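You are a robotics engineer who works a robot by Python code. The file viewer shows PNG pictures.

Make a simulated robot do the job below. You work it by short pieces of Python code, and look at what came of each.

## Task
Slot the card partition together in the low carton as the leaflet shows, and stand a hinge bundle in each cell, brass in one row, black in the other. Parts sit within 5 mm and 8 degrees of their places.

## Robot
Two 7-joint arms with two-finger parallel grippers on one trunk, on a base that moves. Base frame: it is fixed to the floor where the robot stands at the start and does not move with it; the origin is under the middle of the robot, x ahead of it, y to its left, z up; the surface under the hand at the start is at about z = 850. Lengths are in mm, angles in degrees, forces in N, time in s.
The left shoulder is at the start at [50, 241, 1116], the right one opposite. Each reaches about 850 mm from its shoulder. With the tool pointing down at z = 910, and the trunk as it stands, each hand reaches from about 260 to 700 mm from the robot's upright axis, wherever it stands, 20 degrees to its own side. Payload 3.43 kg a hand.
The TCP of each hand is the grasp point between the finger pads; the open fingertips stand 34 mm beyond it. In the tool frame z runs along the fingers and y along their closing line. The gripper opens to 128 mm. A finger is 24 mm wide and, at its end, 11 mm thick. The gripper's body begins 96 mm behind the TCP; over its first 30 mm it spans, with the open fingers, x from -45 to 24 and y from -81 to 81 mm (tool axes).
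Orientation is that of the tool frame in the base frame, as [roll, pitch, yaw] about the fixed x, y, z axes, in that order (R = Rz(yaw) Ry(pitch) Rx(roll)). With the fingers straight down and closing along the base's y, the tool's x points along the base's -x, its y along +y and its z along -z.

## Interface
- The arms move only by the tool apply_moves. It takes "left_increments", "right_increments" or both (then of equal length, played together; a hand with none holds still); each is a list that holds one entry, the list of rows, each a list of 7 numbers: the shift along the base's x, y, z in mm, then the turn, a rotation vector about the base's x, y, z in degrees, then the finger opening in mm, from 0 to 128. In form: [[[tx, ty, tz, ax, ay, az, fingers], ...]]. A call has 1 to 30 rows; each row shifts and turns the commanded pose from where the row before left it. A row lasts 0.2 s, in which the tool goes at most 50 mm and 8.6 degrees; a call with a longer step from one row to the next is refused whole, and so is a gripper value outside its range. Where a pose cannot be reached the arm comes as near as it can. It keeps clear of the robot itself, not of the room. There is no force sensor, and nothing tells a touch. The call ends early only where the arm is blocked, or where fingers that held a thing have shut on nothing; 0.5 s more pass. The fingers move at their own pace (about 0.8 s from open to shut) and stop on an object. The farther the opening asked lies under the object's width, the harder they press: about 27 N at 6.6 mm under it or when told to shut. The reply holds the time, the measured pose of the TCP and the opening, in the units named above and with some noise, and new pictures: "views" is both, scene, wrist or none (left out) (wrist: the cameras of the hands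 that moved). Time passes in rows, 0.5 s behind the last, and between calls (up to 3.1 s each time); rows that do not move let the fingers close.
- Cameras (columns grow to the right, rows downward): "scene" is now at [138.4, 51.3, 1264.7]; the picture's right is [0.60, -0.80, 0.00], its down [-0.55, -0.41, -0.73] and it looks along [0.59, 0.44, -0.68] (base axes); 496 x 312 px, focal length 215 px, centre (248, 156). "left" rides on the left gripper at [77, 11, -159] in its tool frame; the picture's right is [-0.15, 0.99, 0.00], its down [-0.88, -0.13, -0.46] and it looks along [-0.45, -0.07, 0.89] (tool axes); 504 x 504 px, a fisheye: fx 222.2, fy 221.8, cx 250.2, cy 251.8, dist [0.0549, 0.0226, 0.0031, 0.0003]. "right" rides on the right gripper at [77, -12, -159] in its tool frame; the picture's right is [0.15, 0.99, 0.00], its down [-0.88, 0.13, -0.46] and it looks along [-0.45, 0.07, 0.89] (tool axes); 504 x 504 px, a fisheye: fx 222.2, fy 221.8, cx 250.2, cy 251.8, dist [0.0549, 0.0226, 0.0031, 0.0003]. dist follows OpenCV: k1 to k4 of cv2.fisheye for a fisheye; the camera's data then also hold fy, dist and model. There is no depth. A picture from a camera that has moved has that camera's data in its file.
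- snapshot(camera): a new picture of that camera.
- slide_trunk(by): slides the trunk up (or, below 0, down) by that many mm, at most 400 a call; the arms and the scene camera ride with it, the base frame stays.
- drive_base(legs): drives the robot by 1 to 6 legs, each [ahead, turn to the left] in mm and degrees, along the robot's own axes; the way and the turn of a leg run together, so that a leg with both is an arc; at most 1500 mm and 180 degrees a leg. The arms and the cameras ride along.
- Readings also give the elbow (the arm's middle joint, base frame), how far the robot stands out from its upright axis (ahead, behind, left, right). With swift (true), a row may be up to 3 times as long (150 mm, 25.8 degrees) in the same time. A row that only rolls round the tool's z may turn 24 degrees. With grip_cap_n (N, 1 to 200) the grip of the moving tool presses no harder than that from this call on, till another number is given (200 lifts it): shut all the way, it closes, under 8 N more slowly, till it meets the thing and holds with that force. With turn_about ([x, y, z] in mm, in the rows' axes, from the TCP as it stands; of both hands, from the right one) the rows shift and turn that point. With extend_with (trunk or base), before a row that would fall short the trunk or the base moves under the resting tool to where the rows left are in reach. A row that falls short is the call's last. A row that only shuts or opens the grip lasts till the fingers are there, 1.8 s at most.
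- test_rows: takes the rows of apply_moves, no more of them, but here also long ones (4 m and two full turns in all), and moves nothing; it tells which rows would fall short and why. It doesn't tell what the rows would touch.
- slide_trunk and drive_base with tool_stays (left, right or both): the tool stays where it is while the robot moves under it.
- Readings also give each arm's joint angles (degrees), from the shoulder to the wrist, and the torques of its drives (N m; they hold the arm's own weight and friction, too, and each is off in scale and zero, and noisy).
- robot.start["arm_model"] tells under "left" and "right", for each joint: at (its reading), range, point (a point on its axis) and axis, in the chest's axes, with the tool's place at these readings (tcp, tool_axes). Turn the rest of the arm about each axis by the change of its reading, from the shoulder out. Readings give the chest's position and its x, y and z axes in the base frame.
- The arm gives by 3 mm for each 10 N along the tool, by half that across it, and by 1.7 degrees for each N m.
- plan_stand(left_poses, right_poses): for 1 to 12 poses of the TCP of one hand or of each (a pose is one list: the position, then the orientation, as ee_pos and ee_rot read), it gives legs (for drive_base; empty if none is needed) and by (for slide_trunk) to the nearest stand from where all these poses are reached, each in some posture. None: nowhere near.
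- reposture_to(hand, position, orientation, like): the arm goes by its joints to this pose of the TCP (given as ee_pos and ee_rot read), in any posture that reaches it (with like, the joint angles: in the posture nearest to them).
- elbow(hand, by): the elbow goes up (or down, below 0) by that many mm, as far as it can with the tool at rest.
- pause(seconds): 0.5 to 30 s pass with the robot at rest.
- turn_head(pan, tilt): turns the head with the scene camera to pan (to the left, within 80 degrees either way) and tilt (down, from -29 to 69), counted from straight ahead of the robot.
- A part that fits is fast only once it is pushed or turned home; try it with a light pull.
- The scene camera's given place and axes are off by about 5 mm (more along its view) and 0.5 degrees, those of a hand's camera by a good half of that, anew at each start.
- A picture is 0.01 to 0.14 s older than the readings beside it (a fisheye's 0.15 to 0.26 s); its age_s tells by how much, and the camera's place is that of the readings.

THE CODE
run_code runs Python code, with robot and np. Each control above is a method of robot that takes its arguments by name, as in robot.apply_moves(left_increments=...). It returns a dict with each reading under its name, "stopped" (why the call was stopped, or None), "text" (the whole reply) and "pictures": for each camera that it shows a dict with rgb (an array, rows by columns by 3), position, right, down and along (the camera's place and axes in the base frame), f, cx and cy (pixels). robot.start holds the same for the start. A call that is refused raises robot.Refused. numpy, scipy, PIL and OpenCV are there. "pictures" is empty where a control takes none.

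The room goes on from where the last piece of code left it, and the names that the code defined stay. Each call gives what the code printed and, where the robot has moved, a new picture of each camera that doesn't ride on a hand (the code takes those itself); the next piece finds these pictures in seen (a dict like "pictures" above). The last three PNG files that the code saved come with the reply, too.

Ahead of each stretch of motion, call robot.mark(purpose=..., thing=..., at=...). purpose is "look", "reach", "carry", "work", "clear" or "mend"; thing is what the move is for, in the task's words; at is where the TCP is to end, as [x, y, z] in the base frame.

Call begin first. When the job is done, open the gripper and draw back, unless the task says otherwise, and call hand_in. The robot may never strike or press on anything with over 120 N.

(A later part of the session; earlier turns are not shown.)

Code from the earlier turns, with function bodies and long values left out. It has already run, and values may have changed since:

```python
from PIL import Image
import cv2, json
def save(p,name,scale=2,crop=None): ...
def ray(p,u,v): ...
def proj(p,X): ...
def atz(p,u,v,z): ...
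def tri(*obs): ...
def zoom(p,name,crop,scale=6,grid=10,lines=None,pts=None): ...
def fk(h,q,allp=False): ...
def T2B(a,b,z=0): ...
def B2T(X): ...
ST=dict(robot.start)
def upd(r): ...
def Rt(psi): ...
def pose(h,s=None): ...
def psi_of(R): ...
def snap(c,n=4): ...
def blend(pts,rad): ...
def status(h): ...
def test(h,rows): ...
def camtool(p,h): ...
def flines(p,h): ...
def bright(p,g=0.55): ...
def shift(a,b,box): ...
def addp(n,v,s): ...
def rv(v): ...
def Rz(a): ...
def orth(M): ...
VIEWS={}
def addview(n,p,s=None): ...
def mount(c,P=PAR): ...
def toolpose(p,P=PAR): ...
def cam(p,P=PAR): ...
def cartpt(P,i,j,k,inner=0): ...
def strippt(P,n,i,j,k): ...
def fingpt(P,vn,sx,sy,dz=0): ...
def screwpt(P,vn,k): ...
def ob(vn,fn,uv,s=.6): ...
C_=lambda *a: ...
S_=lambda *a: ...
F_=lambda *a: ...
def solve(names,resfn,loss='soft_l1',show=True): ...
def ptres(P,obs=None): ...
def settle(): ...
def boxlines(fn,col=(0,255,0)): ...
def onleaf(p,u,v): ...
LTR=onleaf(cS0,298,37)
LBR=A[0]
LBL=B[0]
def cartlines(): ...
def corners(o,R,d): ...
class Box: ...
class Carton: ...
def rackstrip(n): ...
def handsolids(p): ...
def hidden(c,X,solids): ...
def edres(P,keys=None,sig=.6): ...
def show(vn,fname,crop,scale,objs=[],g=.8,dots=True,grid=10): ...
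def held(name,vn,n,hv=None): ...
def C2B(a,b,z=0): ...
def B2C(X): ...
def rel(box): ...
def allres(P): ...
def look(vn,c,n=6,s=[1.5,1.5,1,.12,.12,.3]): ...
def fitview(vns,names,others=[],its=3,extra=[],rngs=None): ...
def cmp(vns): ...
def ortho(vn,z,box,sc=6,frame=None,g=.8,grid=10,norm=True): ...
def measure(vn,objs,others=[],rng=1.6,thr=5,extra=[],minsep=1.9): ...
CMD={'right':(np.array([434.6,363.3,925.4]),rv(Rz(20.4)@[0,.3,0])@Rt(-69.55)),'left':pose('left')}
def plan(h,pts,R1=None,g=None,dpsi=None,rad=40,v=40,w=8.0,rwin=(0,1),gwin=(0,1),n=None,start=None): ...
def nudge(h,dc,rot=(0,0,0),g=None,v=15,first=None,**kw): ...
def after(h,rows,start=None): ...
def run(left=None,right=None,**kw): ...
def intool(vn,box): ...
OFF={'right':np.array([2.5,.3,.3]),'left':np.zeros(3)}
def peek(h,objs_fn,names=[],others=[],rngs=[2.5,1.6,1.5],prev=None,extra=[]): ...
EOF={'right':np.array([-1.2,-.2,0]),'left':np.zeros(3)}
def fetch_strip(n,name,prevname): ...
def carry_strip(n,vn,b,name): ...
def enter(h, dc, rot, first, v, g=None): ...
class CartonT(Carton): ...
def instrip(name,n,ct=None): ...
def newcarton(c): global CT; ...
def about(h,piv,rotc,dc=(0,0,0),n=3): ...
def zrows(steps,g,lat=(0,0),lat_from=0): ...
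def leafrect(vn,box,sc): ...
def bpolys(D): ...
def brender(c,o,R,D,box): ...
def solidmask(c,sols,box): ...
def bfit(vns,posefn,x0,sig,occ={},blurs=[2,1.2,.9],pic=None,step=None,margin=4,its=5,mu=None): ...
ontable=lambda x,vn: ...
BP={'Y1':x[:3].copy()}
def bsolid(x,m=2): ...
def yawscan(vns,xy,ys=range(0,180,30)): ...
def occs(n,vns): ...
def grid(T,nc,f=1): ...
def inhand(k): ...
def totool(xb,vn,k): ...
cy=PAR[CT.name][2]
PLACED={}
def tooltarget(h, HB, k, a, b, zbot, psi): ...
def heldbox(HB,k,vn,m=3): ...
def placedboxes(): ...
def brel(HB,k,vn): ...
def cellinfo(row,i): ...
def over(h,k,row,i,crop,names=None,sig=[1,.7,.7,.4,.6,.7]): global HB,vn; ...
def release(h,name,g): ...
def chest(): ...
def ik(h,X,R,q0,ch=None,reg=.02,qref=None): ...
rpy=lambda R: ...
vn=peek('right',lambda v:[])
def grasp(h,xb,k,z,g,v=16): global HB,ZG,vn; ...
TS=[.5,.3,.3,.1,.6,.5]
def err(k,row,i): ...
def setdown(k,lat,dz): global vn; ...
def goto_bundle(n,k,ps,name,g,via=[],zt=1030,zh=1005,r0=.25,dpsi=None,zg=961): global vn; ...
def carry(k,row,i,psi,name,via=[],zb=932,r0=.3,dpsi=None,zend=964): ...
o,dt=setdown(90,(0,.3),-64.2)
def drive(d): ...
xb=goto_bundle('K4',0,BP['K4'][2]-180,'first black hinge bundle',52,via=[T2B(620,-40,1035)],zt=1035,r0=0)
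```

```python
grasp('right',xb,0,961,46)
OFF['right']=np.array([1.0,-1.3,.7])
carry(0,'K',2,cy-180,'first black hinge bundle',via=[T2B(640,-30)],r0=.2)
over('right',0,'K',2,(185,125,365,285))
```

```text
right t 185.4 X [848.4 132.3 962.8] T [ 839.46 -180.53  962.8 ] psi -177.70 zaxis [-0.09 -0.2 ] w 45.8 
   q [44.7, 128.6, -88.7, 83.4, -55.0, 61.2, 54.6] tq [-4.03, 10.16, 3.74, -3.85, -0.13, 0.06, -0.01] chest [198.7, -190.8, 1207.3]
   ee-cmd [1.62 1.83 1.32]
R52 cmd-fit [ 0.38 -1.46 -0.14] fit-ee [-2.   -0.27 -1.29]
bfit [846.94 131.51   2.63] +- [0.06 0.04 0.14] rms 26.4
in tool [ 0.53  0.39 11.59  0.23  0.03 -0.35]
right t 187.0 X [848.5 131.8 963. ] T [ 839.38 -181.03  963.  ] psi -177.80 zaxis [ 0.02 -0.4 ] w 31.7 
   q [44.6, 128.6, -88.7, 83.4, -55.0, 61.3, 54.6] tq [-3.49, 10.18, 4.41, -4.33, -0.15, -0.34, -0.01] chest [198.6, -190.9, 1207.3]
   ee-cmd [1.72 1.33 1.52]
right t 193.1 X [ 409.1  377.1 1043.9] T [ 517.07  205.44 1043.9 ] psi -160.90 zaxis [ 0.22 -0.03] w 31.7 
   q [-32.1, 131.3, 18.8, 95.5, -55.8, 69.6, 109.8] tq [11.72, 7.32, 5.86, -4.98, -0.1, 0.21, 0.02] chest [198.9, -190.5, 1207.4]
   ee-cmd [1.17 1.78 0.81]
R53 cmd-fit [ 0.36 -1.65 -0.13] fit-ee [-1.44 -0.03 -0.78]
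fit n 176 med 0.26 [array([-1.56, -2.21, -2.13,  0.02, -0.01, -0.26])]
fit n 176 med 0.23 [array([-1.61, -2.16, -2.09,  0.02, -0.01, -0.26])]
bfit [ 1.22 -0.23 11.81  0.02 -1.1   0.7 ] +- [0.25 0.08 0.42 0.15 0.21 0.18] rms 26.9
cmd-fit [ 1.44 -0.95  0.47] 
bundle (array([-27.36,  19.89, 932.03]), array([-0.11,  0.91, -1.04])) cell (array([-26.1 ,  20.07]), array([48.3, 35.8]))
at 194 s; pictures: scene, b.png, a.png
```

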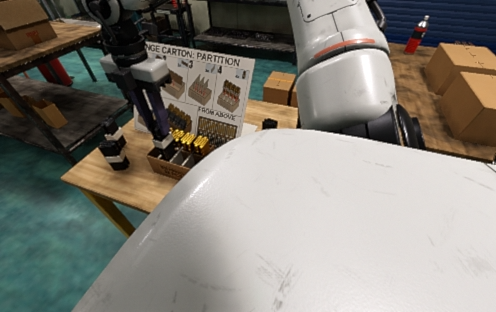

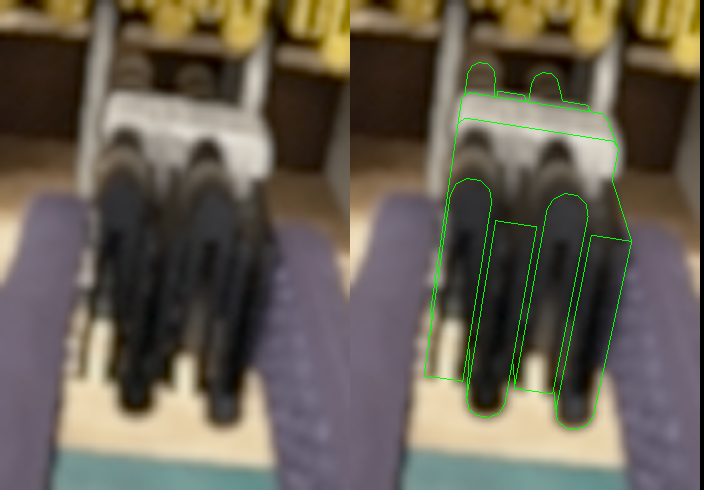

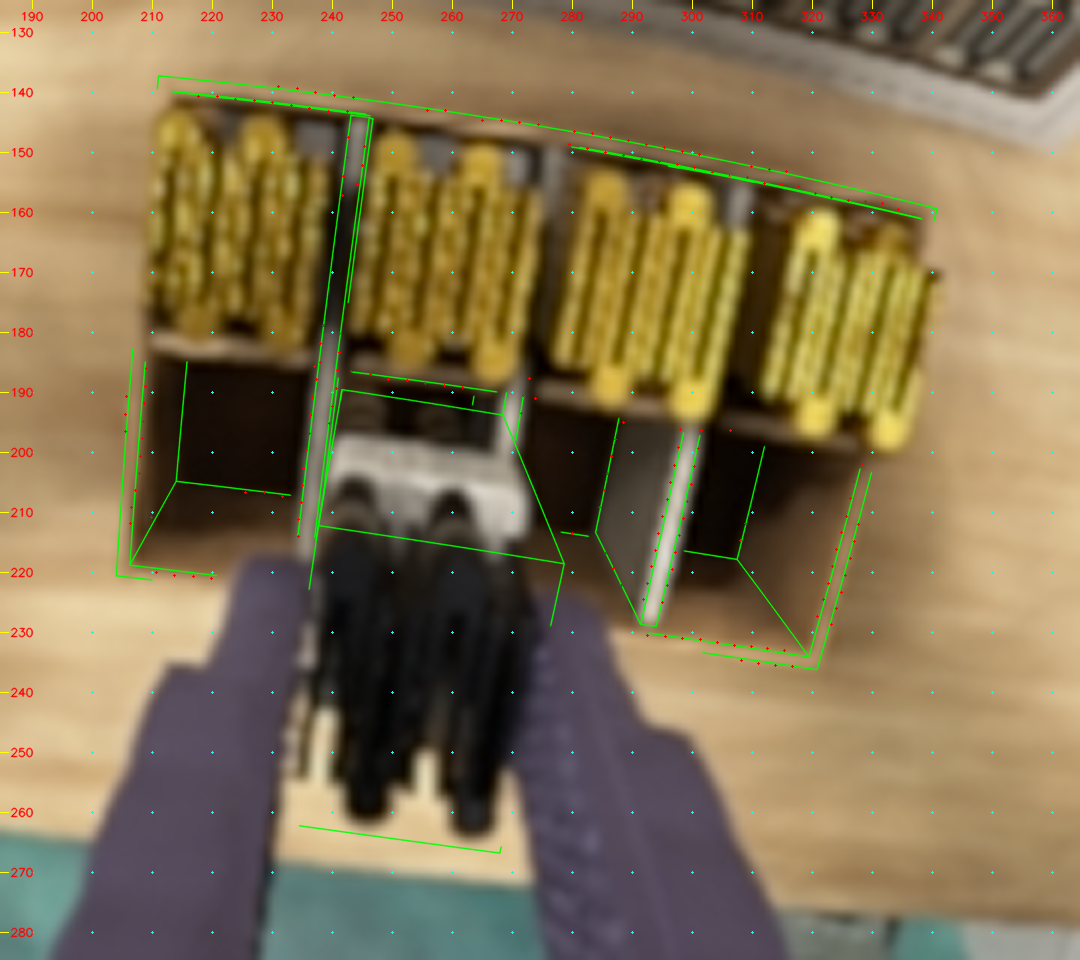

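```python
HB=np.array([.55,-.1,11.7,0,0,.1]);print(brel(HB,0,vn));OFF['right']=np.array([1.4,-1,.6])
FS=[.15,.1,.15,.05,.08,.15]
run(right=nudge('right',[0,.1,-5],rot=[0,0,.3],n=2)+zrows([2,1.5,1.5,2,2],0));over('right',0,'K',2,(185,125,365,285),names=[],sig=FS)
```

```text
(array([-26.13,  19.71, 932.12]), array([-0.13, -0.18, -0.44]))
right t 195.3 X [ 408.5  376.7 1030.4] T [ 516.36  205.29 1030.4 ] psi -160.50 zaxis [ 0.03 -0.09] w 31.7 
   q [-33.6, 130.3, 19.3, 96.2, -57.5, 68.5, 110.1] tq [11.91, 6.46, 5.6, -4.6, -0.17, 0.17, -0.02] chest [199.0, -190.0, 1206.1]
   ee-cmd [0.61 1.29 1.31]
R54 cmd-fit [ 0.25 -0.68 -0.16] fit-ee [-0.96 -0.31 -1.24]
fit n 163 med 0.26 [array([-2.17, -0.8 , -1.03, -0.  ,  0.06, -0.33])]
bfit [ 0.6  -0.2  11.85  0.   -0.09  0.22] +- [0.08 0.05 0.13 0.05 0.07 0.11] rms 28.5
cmd-fit [ 0.38  0.27 -0.02] 
bundle (array([-25.82,  18.42, 918.46]), array([-0.13, -0.  , -0.09])) cell (array([-26.1 ,  20.07]), array([48.3, 35.8]))
at 196 s; pictures: scene, b.png, a.png
```

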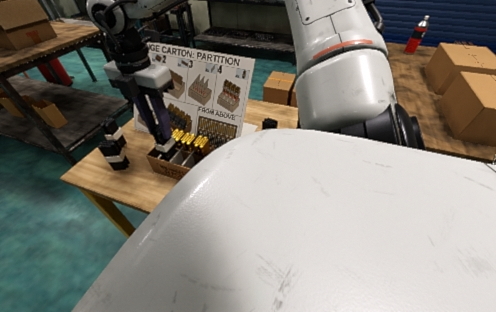

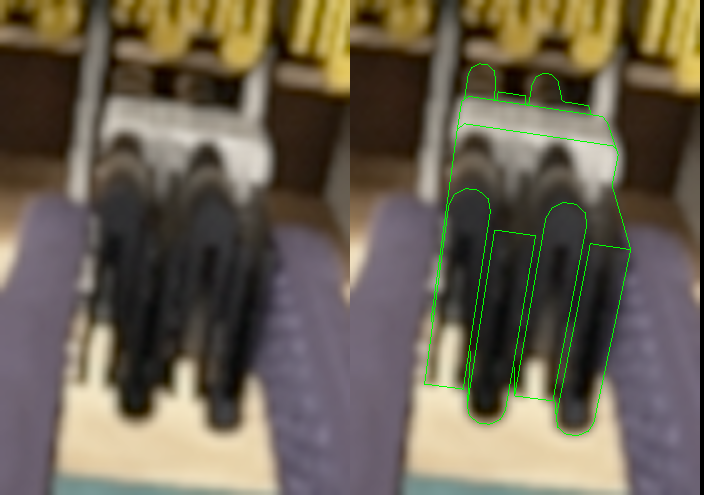

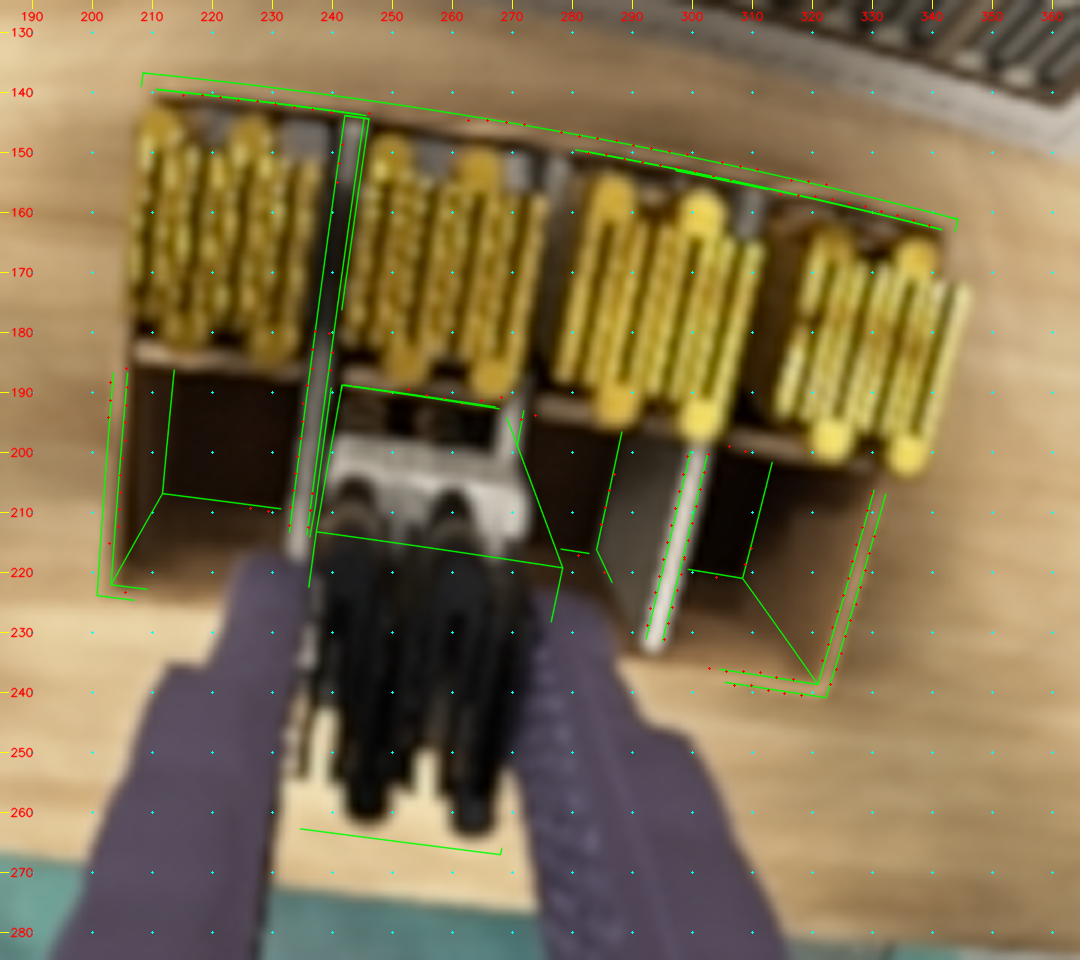

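```python
run(right=nudge('right',[0,1.3,-3],n=2))
o,dt=setdown(0,(0,0),-62.5)
BP['K3']=bfit(['R22','R27'],ontable,BP['K3'],[4,4,8],step=[.4,.4,1]);ps=BP['K3'][2]
X=CMD['right'][0];tg=np.r_[BP['K3'][:2],1005]
rows=plan('right',[[X[0],X[1],1035],T2B(620,-50,1035),[tg[0],tg[1],1035],tg],Rt(ps),g=48,rad=[28,70,22],v=34,rwin=(.12,.85));test('right',rows)
# clearance of hand parts to the leaflet along the way and at the grip
LQ=np.array([LBR+(LTR+[0,0,4]-LBR)*t+(LBL-LBR)*s for t in np.linspace(0,1,40) for s in np.linspace(0,1,40)])
def clear(X,R,w):
    Q=(LQ-X)@R;out=[]
    for lo,hi in [((-13,-w/2-20,-96),(13,w/2+20,34)),((-45,-81,-126),(24,81,-96)),((-55,-105,-175),(35,105,-126)),((50,-40,-200),(105,20,-135)),((-50,-50,-290),(50,50,-175))]:
        out.append(np.linalg.norm(np.maximum(0,np.maximum(np.array(lo)-Q,Q-np.array(hi))),axis=1).min())
    return np.array(out)
st=(*CMD['right'],48);cl=[]
for q in rows: st=after('right',[q],st);cl.append(clear(st[0],st[1],48))
print(np.min(cl,0),clear(np.r_[BP['K3'][:2],961],Rt(ps),48))
```

```text
right t 196.5 X [ 409.6  379.1 1027.8] T [ 518.25  207.13 1027.8 ] psi -160.50 zaxis [ 0.03 -0.09] w 31.7 
   q [-34.2, 130.4, 19.4, 95.8, -57.4, 68.1, 110.0] tq [11.32, 7.24, 5.9, -5.13, -0.16, 0.12, -0.04] chest [199.0, -190.0, 1206.1]
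   ee-cmd [2.13 2.46 1.71]
right t 198.6 X [409.4 377.2 967. ] T [517.38 205.43 967.  ] psi -160.50 zaxis [-0.09 -0.03] w 31.7 
   q [-41.6, 130.5, 17.9, 97.0, -60.3, 59.1, 111.4] tq [10.06, 6.27, 5.16, -4.16, -0.18, -0.1, 0.04] chest [199.5, -190.8, 1207.8]
   ee-cmd [1.93 0.56 3.41]
R55 cmd-fit [ 0.24 -0.45 -1.12] fit-ee [-2.08 -0.1  -2.29]
fit n 159 med 0.18 [array([-1.36, -0.61, -1.07, -0.03,  0.06, -0.31])]
set [-26.23  19.56 854.75] [-0.13  0.03 -0.16] cmd-fit [ 0.67  0.55 -1.8 ] dtq [-0.6  -1.88 -1.32  1.23  0.02 -0.14  0.04]
bfit [685.79 232.48  98.82] +- [0.03 0.03 0.13] rms 13.5
20 rows: every row is in reach
[ 47.19  26.38  23.31 112.83  68.05] [ 47.2   22.13  15.21 120.37  30.37]
at 199 s; pictures: scene
```

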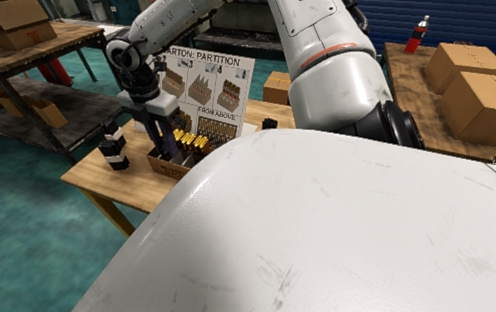

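```python
PLACED['K4']=[o[0],o[1],0];OFF['right']=np.array([.7,-.3,.2]);EOF['right']=np.array([-1.7,-1,-1])
release('right','first black hinge bundle',43)
robot.mark(purpose='reach',thing='second black hinge bundle',at=[*BP['K3'][:2].round(1).tolist(),961])
run(right=plan('right',[[X[0],X[1],1035],T2B(620,-50,1035),[tg[0],tg[1],1035],tg+OFF['right']],Rt(ps),g=48,rad=[28,70,22],v=34,rwin=(.12,.85),gwin=(.3,.6)))
vn=peek('right',lambda v:[]);xb=bfit([vn],ontable,BP['K3'],[4,4,8],pic='b.png',step=[.4,.4,1]);print(totool(xb,vn,0));save(VIEWS[vn],'a.png',2)
```

```text
right t 200.1 X [408.4 376.9 965. ] T [516.34 205.51 965.  ] psi -160.50 zaxis [ 0.03 -0.09] w 43.1 
   q [-41.8, 130.5, 17.8, 97.0, -60.3, 59.0, 111.5] tq [9.55, 5.67, 4.04, -3.51, -0.11, 0.15, -0.01] chest [199.4, -190.7, 1207.7]
   ee-cmd [0.93 0.26 1.41]
right t 204.5 X [ 689.3  235.3 1006.8] T [ 727.84  -27.35 1006.8 ] psi 98.90 zaxis [ 0.03 -0.2 ] w 46.7 
   q [22.1, 131.0, -57.1, 103.8, -54.4, 59.0, 167.9] tq [0.28, 11.27, 3.8, -3.83, -0.18, 0.07, 0.04] chest [199.4, -190.8, 1208.0]
   ee-cmd [2.82 3.11 1.6 ]
R56 cmd-fit [-0.29 -0.77 -0.2 ] fit-ee [-2.53 -2.34 -1.8 ]
bfit [685.92 230.31  99.59] +- [0.06 0.08 0.2 ] rms 17.5
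[ 2.32  1.28 55.38 -0.03 -0.16 -0.69]
at 205 s; pictures: scene, b.png, a.png
```

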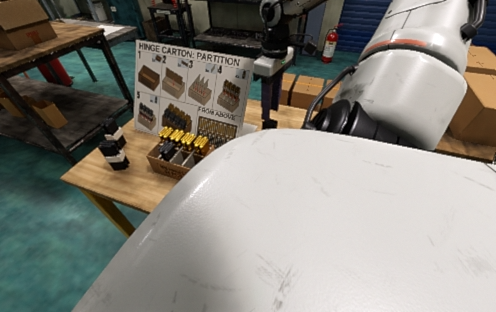

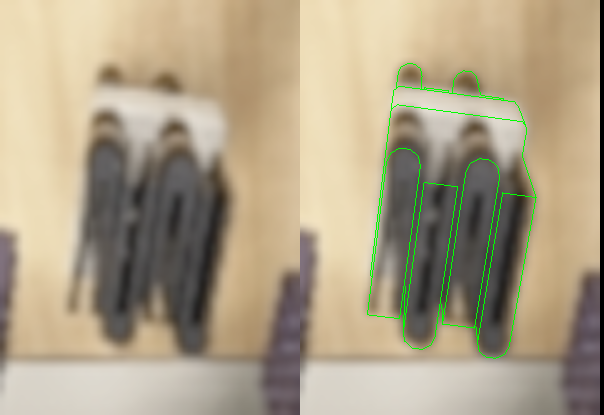

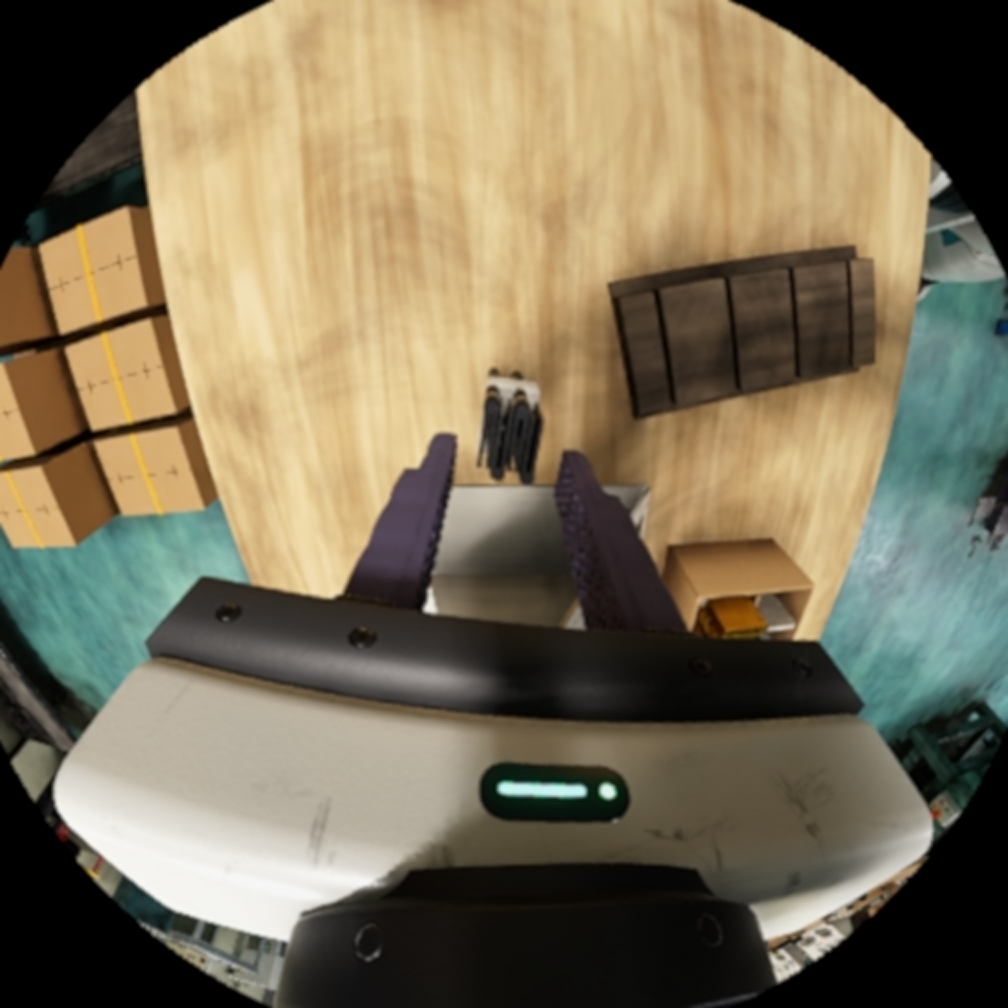

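```python
t=robot.test_rows(right_increments=[plan('right',[np.r_[xb[:2],960]],Rt(xb[2]))])['text'];assert 'every row' in t,t
grasp('right',xb,0,961,46)
carry(0,'K',0,cy-180,'second black hinge bundle',via=[T2B(600,10)],r0=.28)
HB0=HB.copy();over('right',0,'K',0,(135,125,305,275),sig=FS);print(HB0)
```

```text
right t 206.8 X [688.2 230.2 962.7] T [724.99 -31.72 962.7 ] psi 99.30 zaxis [0.1  0.02] w 46.7 
   q [21.3, 126.8, -61.0, 105.0, -58.6, 52.9, 169.8] tq [0.38, 10.63, 3.67, -3.85, -0.05, 0.24, -0.06] chest [200.3, -191.6, 1207.4]
   ee-cmd [2.57 0.66 1.9 ]
R57 cmd-fit [-0.47 -0.22 -0.05] fit-ee [-2.   -0.44 -1.85]
bfit [685.74 230.65  99.22] +- [0.05 0.06 0.16] rms 19.0
in tool [-0.95  0.22 10.82 -0.03 -0.08  0.09]
right t 208.5 X [687.  231.  962.6] T [724.15 -30.54 962.6 ] psi 99.30 zaxis [ 0.11 -0.08] w 31.9 
   q [21.3, 126.9, -61.0, 105.1, -58.6, 52.9, 169.8] tq [0.86, 11.56, 3.39, -3.95, -0.11, 0.23, -0.1] chest [200.2, -191.6, 1207.4]
   ee-cmd [1.37 1.46 1.8 ]
right t 214.2 X [ 437.1  303.5 1043.4] T [ 516.83  126.7  1043.4 ] psi -160.90 zaxis [-0.06 -0.13] w 31.9 
   q [-12.4, 123.6, 5.5, 113.2, -61.8, 70.3, 115.5] tq [8.26, 9.21, 5.88, -4.68, -0.1, 0.22, -0.04] chest [198.1, -190.1, 1207.4]
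   ee-cmd [2.52 0.99 1.58]
R58 cmd-fit [-0.24 -0.32 -0.09] fit-ee [-2.37 -0.67 -1.58]
fit n 144 med 0.29 [array([-1.66, -0.94, -1.64, -0.04,  0.03, -0.21])]
fit n 144 med 0.26 [array([-1.86, -0.39, -1.95, -0.05,  0.02, -0.22])]
bfit [-0.77 -0.26 11.12  0.01 -0.17  0.09] +- [0.08 0.05 0.13 0.05 0.07 0.11] rms 28.7
cmd-fit [ 0.2  -0.89  1.56] 
bundle (array([-25.65, -58.  , 930.35]), array([-0.08,  0.21, -0.27])) cell (array([-25.93, -58.32]), array([48.65, 37.8 ]))
[-0.95  0.   10.82 -0.   -0.08  0.  ]
at 215 s; pictures: scene, b.png, a.png
```

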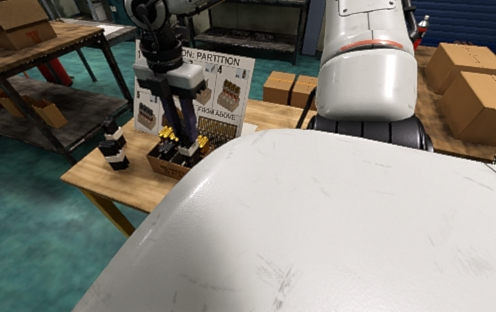

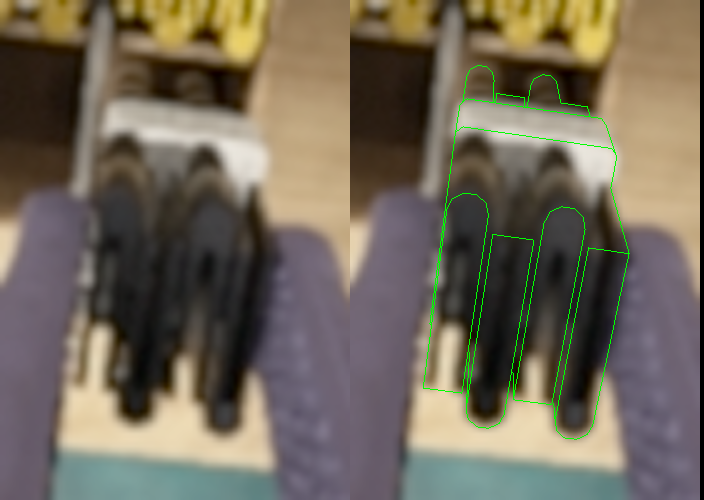

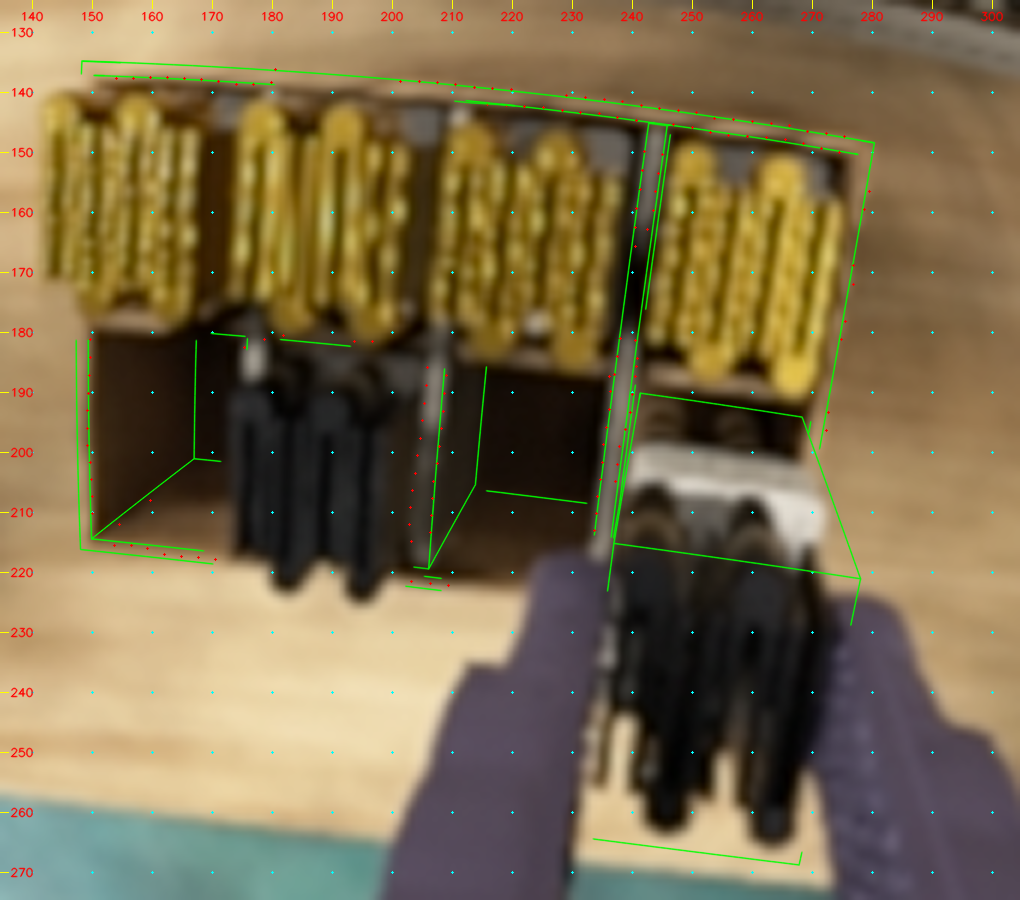

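```python
OFF['right']=np.array([.3,-.4,.8])
run(right=nudge('right',[-.2,-.2,-3.5],n=2)+zrows([1.5,1.5,2,2,2.5],0));over('right',0,'K',0,(135,125,305,275),names=[],sig=FS)
e,r_,zb=err(0,'K',0)
if zb<919 and abs(CMD['right'][0][2]-toolpose(VIEWS[vn])[0][2])<2:
    o,dt=setdown(0,-e*.8,853.3-zb)
```

```text
right t 216.7 X [ 436.   301.9 1030.6] T [ 515.23  125.6  1030.6 ] psi -160.80 zaxis [-0.06 -0.13] w 31.9 
   q [-13.9, 123.3, 5.0, 114.0, -63.1, 68.3, 116.3] tq [8.07, 9.12, 5.9, -4.43, -0.08, 0.22, -0.02] chest [198.1, -190.1, 1207.4]
   ee-cmd [ 1.54 -0.36  1.78]
R59 cmd-fit [-0.04  0.16  0.15] fit-ee [-1.6   0.2  -2.03]
fit n 125 med 0.18 [array([-1.76, -0.1 , -1.86, -0.05,  0.02, -0.31])]
bfit [-0.63 -0.32 11.35  0.01 -0.26  0.12] +- [0.08 0.05 0.13 0.05 0.07 0.11] rms 28.4
cmd-fit [ 0.75 -0.42  1.46] 
bundle (array([-26.57, -58.4 , 917.21]), array([-0.08,  0.32, -0.31])) cell (array([-25.93, -58.32]), array([48.65, 37.8 ]))
right t 219.4 X [436.9 302.6 967.1] T [516.32 125.93 967.1 ] psi -160.90 zaxis [-0.06 -0.13] w 31.9 
   q [-23.3, 122.2, 3.9, 114.9, -69.4, 58.9, 119.0] tq [8.93, 8.26, 5.36, -3.38, -0.06, 0.17, -0.08] chest [198.1, -190.1, 1207.4]
   ee-cmd [1.98 0.11 2.19]
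R60 cmd-fit [-0.42  0.05  0.03] fit-ee [-1.56 -0.17 -2.33]
fit n 141 med 0.16 [array([-2.09,  0.16, -1.25, -0.02,  0.01, -0.32])]
set [-25.17 -58.5  853.98] [-0.12  0.31 -0.39] cmd-fit [-0.11 -0.64  0.78] dtq [ 0.11 -1.08 -0.27  0.84  0.01  0.01 -0.03]
at 220 s; pictures: scene, b.png, a.png
```

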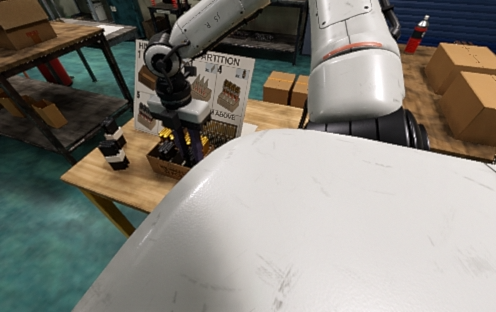

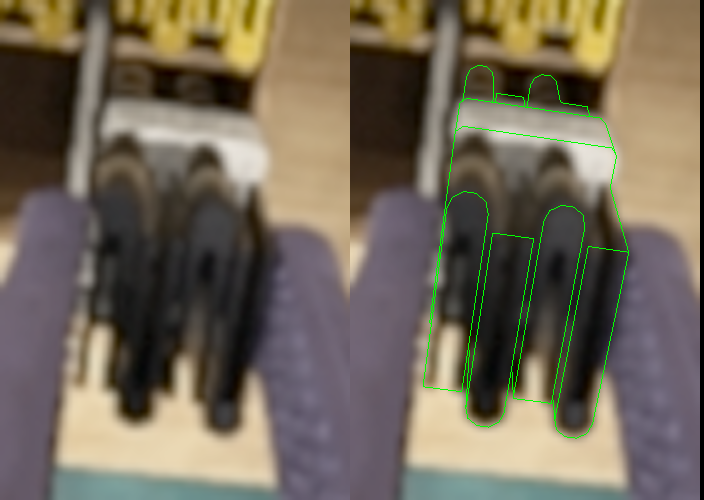

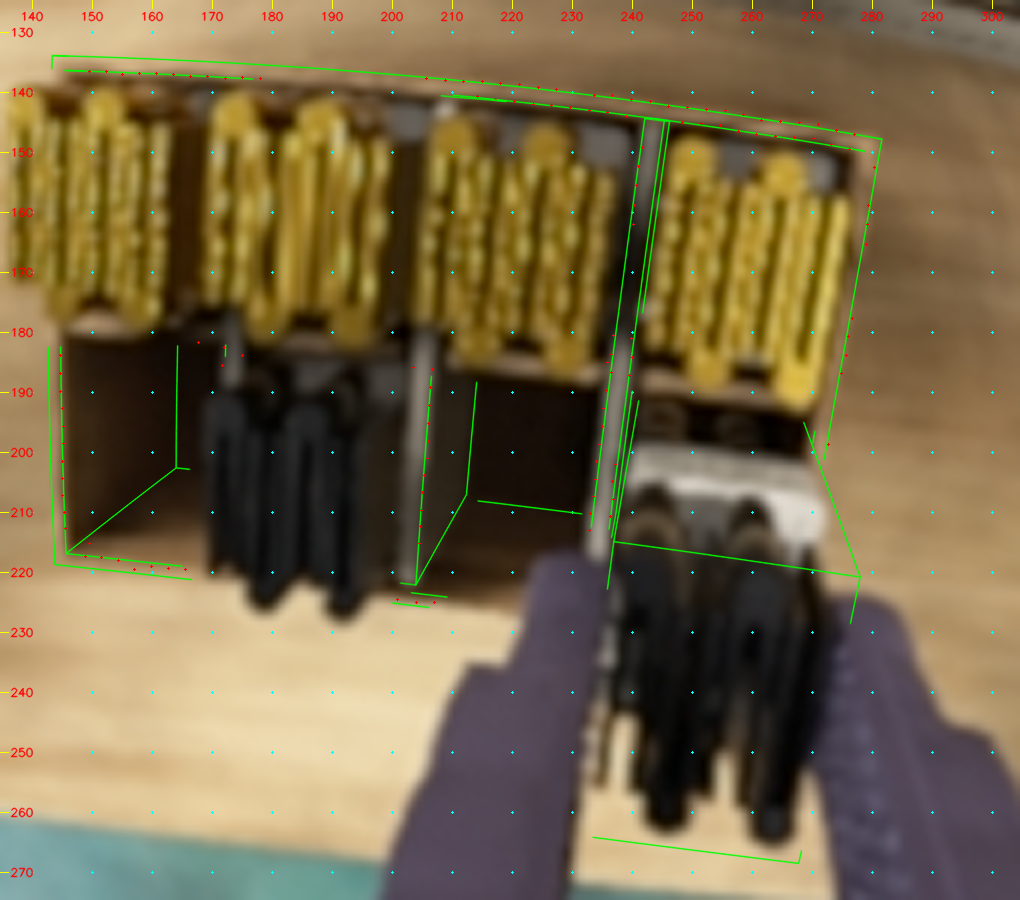

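```python
PLACED['K3']=[o[0],o[1],0]
release('right','second black hinge bundle',43)
run(right=plan('right',[CMD['right'][0]+[0,0,68]],v=30))
robot.mark(purpose='reach',thing='third black hinge bundle',at=[*BP['K2'][:2].round(1).tolist(),977])
drive(150)
tg=np.r_[BP['K2'][:2],1008]+OFF['right']
rows=plan('right',[[tg[0],tg[1],1030],tg],Rt(BP['K2'][2]-180),g=48,rad=20,v=34,rwin=(0,.9));t=robot.test_rows(right_increments=[rows])['text'];assert 'every row' in t,t
run(right=rows)
vn=peek('right',lambda v:[]);xb=bfit([vn],ontable,BP['K2'],[4,4,8],pic='b.png',step=[.4,.4,1]);print(totool(xb,vn,0));save(VIEWS[vn],'a.png',2)
```

```text
right t 220.6 X [436.4 302.6 967.2] T [515.86 126.11 967.2 ] psi -160.80 zaxis [0.06 0.13] w 42.8 
   q [-23.4, 122.4, 3.9, 115.0, -69.6, 58.7, 119.3] tq [6.7, 7.77, 3.94, -2.49, -0.2, 0.09, 0.03] chest [197.9, -190.6, 1207.4]
   ee-cmd [1.48 0.11 2.29]
right t 221.8 X [ 436.7  303.  1035.1] T [ 516.28  126.38 1035.1 ] psi -160.80 zaxis [0.06 0.13] w 42.8 
   q [-13.1, 124.0, 4.5, 113.8, -62.4, 68.4, 115.8] tq [5.49, 8.16, 4.63, -3.87, -0.05, 0.22, -0.04] chest [197.9, -190.5, 1207.4]
   ee-cmd [1.78 0.51 2.19]
None head pan, tilt: [-69.9, 46.0] [143.2, -48.6, 111.0]
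right t 224.5 X [ 383.7  443.4 1034. ] T [ 517.12  276.44 1034.  ] psi -160.90 zaxis [0.09 0.03] w 42.8 
   q [-13.2, 124.0, 4.5, 113.8, -62.4, 68.3, 115.8] tq [6.05, 7.64, 4.26, -3.57, -0.13, 0.14, -0.01] chest [145.1, -48.4, 1206.3]
ee-cmd [ 0.25 -0.55  2.19] -161.0660458667099
right t 227.1 X [ 357.5  619.3 1010.4] T [ 555.69  450.05 1010.4 ] psi -149.40 zaxis [ 0.14 -0.04] w 48.6 
   q [-55.0, 140.0, 26.7, 64.7, -47.8, 71.2, 82.6] tq [12.97, 3.29, 2.98, -4.63, -0.16, 0.06, 0.02] chest [145.1, -48.4, 1206.3]
   ee-cmd [ 0.28 -0.29  1.6 ]
R61 cmd-fit [ 0.65  0.25 -0.2 ] fit-ee [-0.94  0.04 -1.4 ]
bfit [356.9  620.91  30.59] +- [0.07 0.07 0.2 ] rms 16.3
[ 0.9  -1.35 58.97  0.17 -0.19  0.03]
at 228 s; pictures: scene, b.png, a.png
```

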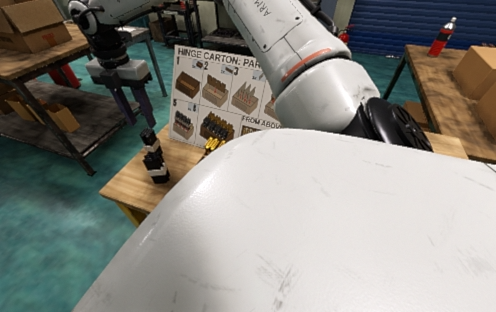

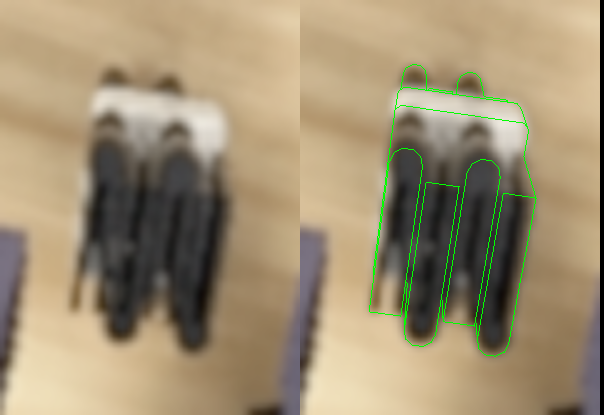

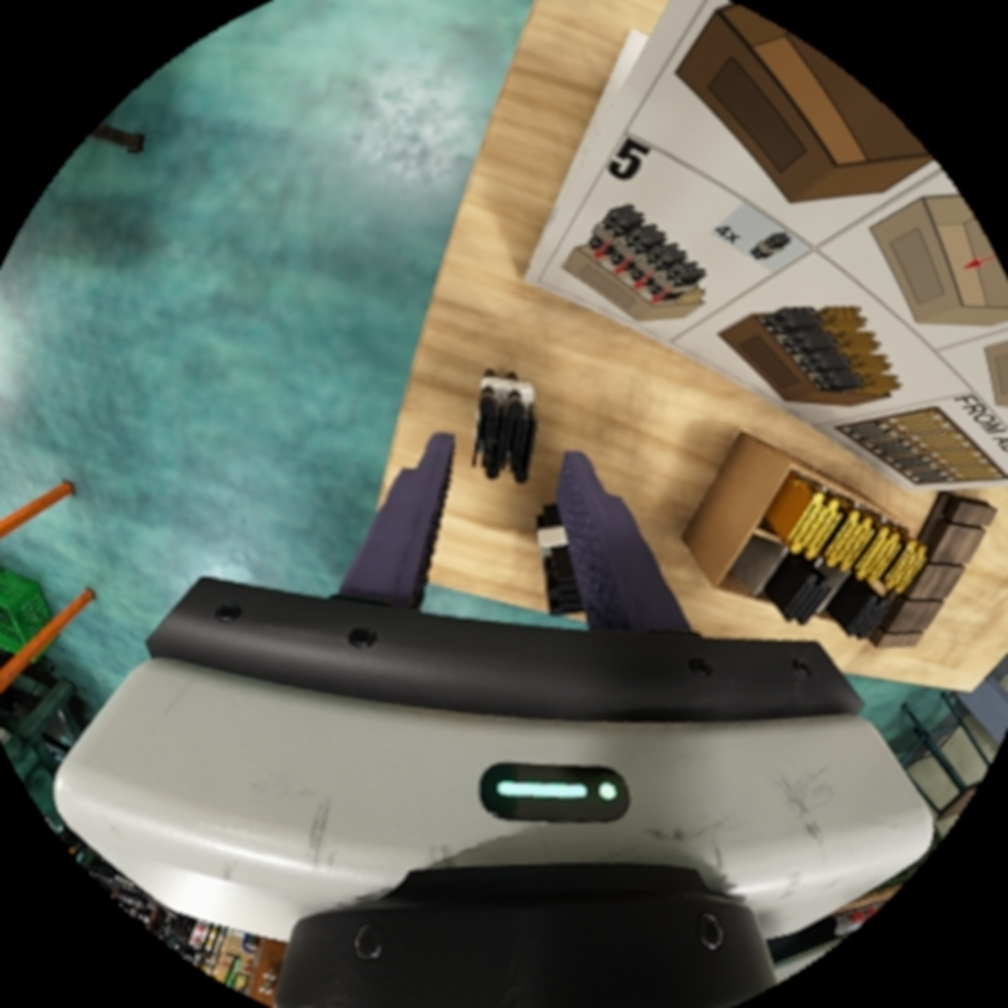

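```python
OFF['right']=np.array([.6,0,.3])
grasp('right',xb,0,976.5,44);vg=vn
robot.mark(purpose='carry',thing='third black hinge bundle',at=C2B(*cellinfo('K',1)[0],987).round(1).tolist())
run(right=zrows([-2,-4,-4],0))
vn=peek('right',lambda v:[]);HB0=HB.copy();h_=bfit([vn],inhand(0),HB,[1,.5,2,.5,1,1],pic='b.png',step=[.4,.4,.6,.4,.4,1],blurs=[1.2,.9]);print(HB0)
Image.fromarray(np.hstack([cv2.resize(bright(VIEWS[v],.6)['rgb'][175:275,210:300],None,fx=7,fy=7,interpolation=cv2.INTER_CUBIC) for v in [vg,vn]])).save('a.png')
```

```text
right t 228.9 X [359.8 619.4 977.6] T [557.88 449.32 977.6 ] psi -149.40 zaxis [ 0.19 -0.12] w 45.8 
   q [-58.4, 139.8, 26.2, 65.2, -47.8, 67.2, 82.6] tq [12.19, 2.88, 3.1, -4.81, -0.15, 0.02, -0.06] chest [145.1, -48.4, 1206.3]
   ee-cmd [ 2.24 -1.76  1.3 ]
R62 cmd-fit [-0.22  1.43 -0.09] fit-ee [-2.02  0.14 -1.11]
bfit [356.35 620.9   30.67] +- [0.06 0.06 0.17] rms 18.4
in tool [-0.71 -1.86 26.36  0.27 -0.16 -0.12]
right t 230.5 X [359.6 619.9 977.7] T [557.87 449.86 977.7 ] psi -149.40 zaxis [ 0.19 -0.12] w 31.8 
   q [-58.5, 139.8, 26.3, 65.0, -47.8, 67.3, 82.5] tq [12.42, 3.29, 2.99, -4.6, -0.14, 0.26, -0.01] chest [145.1, -48.3, 1206.3]
   ee-cmd [ 2.04 -1.26  1.4 ]
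right t 231.7 X [359.5 620.5 989.5] T [557.99 450.45 989.5 ] psi -149.40 zaxis [ 0.19 -0.12] w 31.8 
   q [-58.0, 139.2, 28.2, 64.5, -49.2, 69.5, 83.0] tq [15.64, 4.46, 4.3, -5.71, -0.17, 0.03, 0.01] chest [144.3, -49.0, 1205.6]
   ee-cmd [ 1.94 -0.66  3.2 ]
R63 cmd-fit [ 0.43  0.74 -0.75] fit-ee [-2.47 -0.18 -2.24]
bfit [-0.49 -0.33 27.99  0.58 -1.03 -0.15] +- [0.28 0.09 0.55 0.15 0.21 0.22] rms 18.0
[-0.71 -0.   26.36  0.   -0.16 -0.  ]
at 232 s; pictures: scene, b.png, a.png
```

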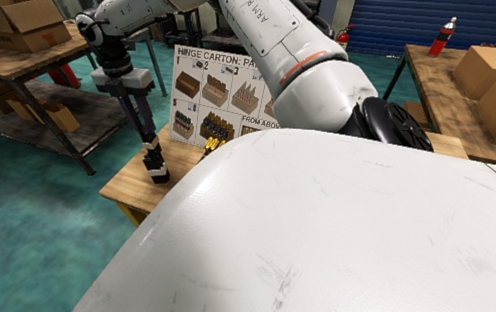

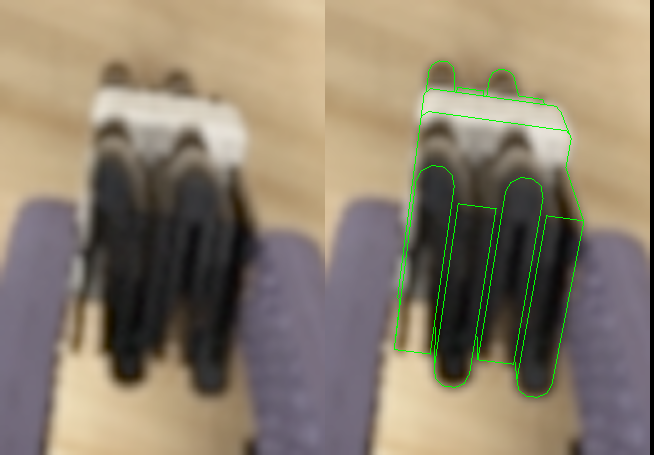

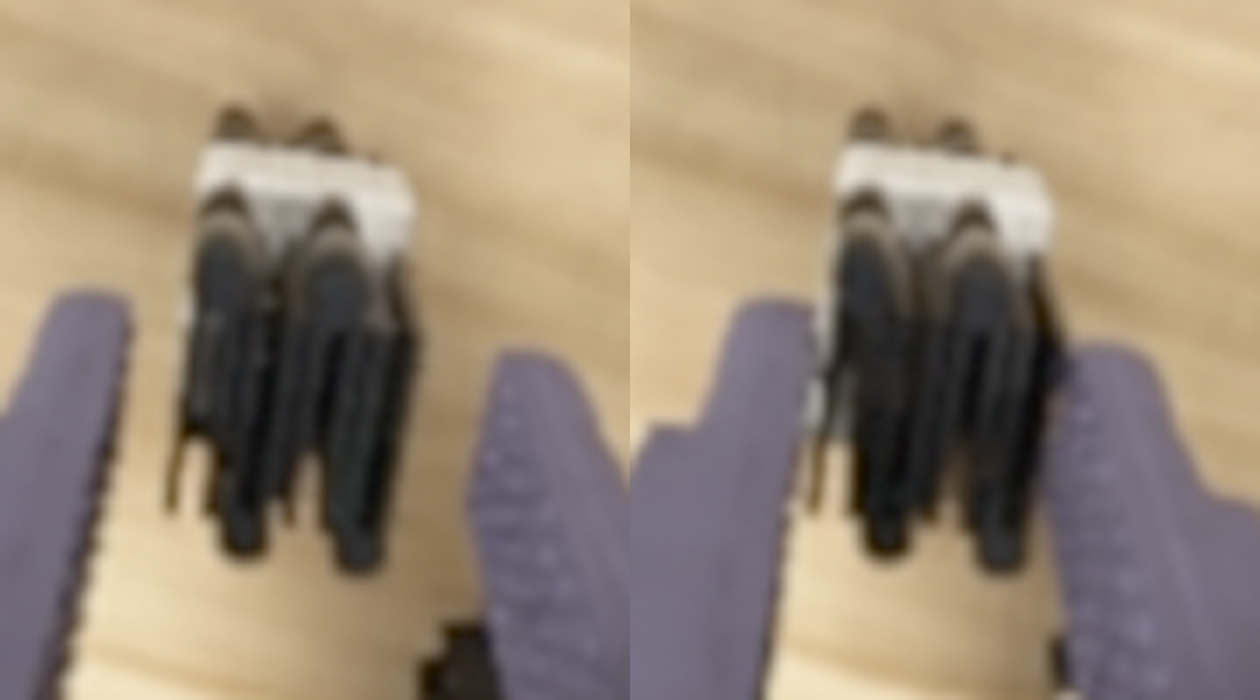

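```python
HB=np.array([-.7,-.33,26.6,.55,-.16,-.1]);vl=vn
def carry(k,row,i,psi,name,via=[],zb=932,r0=.3,dpsi=None,zend=964,v=34):
    X=CMD['right'][0];cen=cellinfo(row,i)[0];tg,Rg=tooltarget('right',HB,k,*cen,zb,psi);zt=tg[2]-zb+988
    robot.mark(purpose='carry',thing=name,at=C2B(*cen,zend).round(1).tolist())
    rows=plan('right',[[X[0],X[1],zt]]+[[q[0],q[1],zt] for q in via]+[[tg[0],tg[1],zt],tg+[0,0,24]],Rg,dpsi=dpsi,rad=[25]+[80]*len(via)+[16],v=v,rwin=(r0,.93))+zrows([9,8,5,2],0)
    t=robot.test_rows(right_increments=[rows])['text'];assert 'every row' in t,t
    run(right=rows)
carry(0,'K',1,cy-180,'third black hinge bundle',zend=987,v=27)
over('right',0,'K',1,(165,125,325,265),sig=[.15,.2,.15,.4,.08,.2])
Image.fromarray(np.hstack([cv2.resize(bright(VIEWS[v],.6)['rgb'][175:275,210:300],None,fx=7,fy=7,interpolation=cv2.INTER_CUBIC) for v in [vl,vn]])).save('c.png')
```

```text
right t 237.5 X [ 422.1  339.2 1059. ] T [ 515.62  165.4  1059.  ] psi -161.00 zaxis [ 0.36 -0.72] w 31.8 
   q [37.1, 112.7, -27.0, 132.7, -68.3, 87.3, 121.7] tq [2.52, 6.97, 5.74, -3.6, -0.1, 0.21, 0.02] chest [144.4, -49.2, 1206.1]
   ee-cmd [ 0.83 -1.38  1.3 ]
R64 cmd-fit [ 0.31  1.26 -0.28] fit-ee [-1.14  0.22 -1.02]
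fit n 131 med 0.27 [array([-2.74,  0.76, -2.64,  0.02,  0.03, -0.31])]
fit n 131 med 0.25 [array([-2.73,  0.74, -2.44,  0.02,  0.03, -0.33])]
bfit [-0.52 -0.25 26.76  0.51 -0.21 -0.25] +- [0.08 0.08 0.14 0.15 0.07 0.15] rms 27.1
cmd-fit [1.7  1.21 0.72] 
bundle (array([-27.4 , -20.01, 931.42]), array([-0.34,  0.11,  0.05])) cell (array([-25.91, -18.53]), array([48.68, 35.53]))
at 238 s; pictures: scene, b.png, a.png, c.png
```

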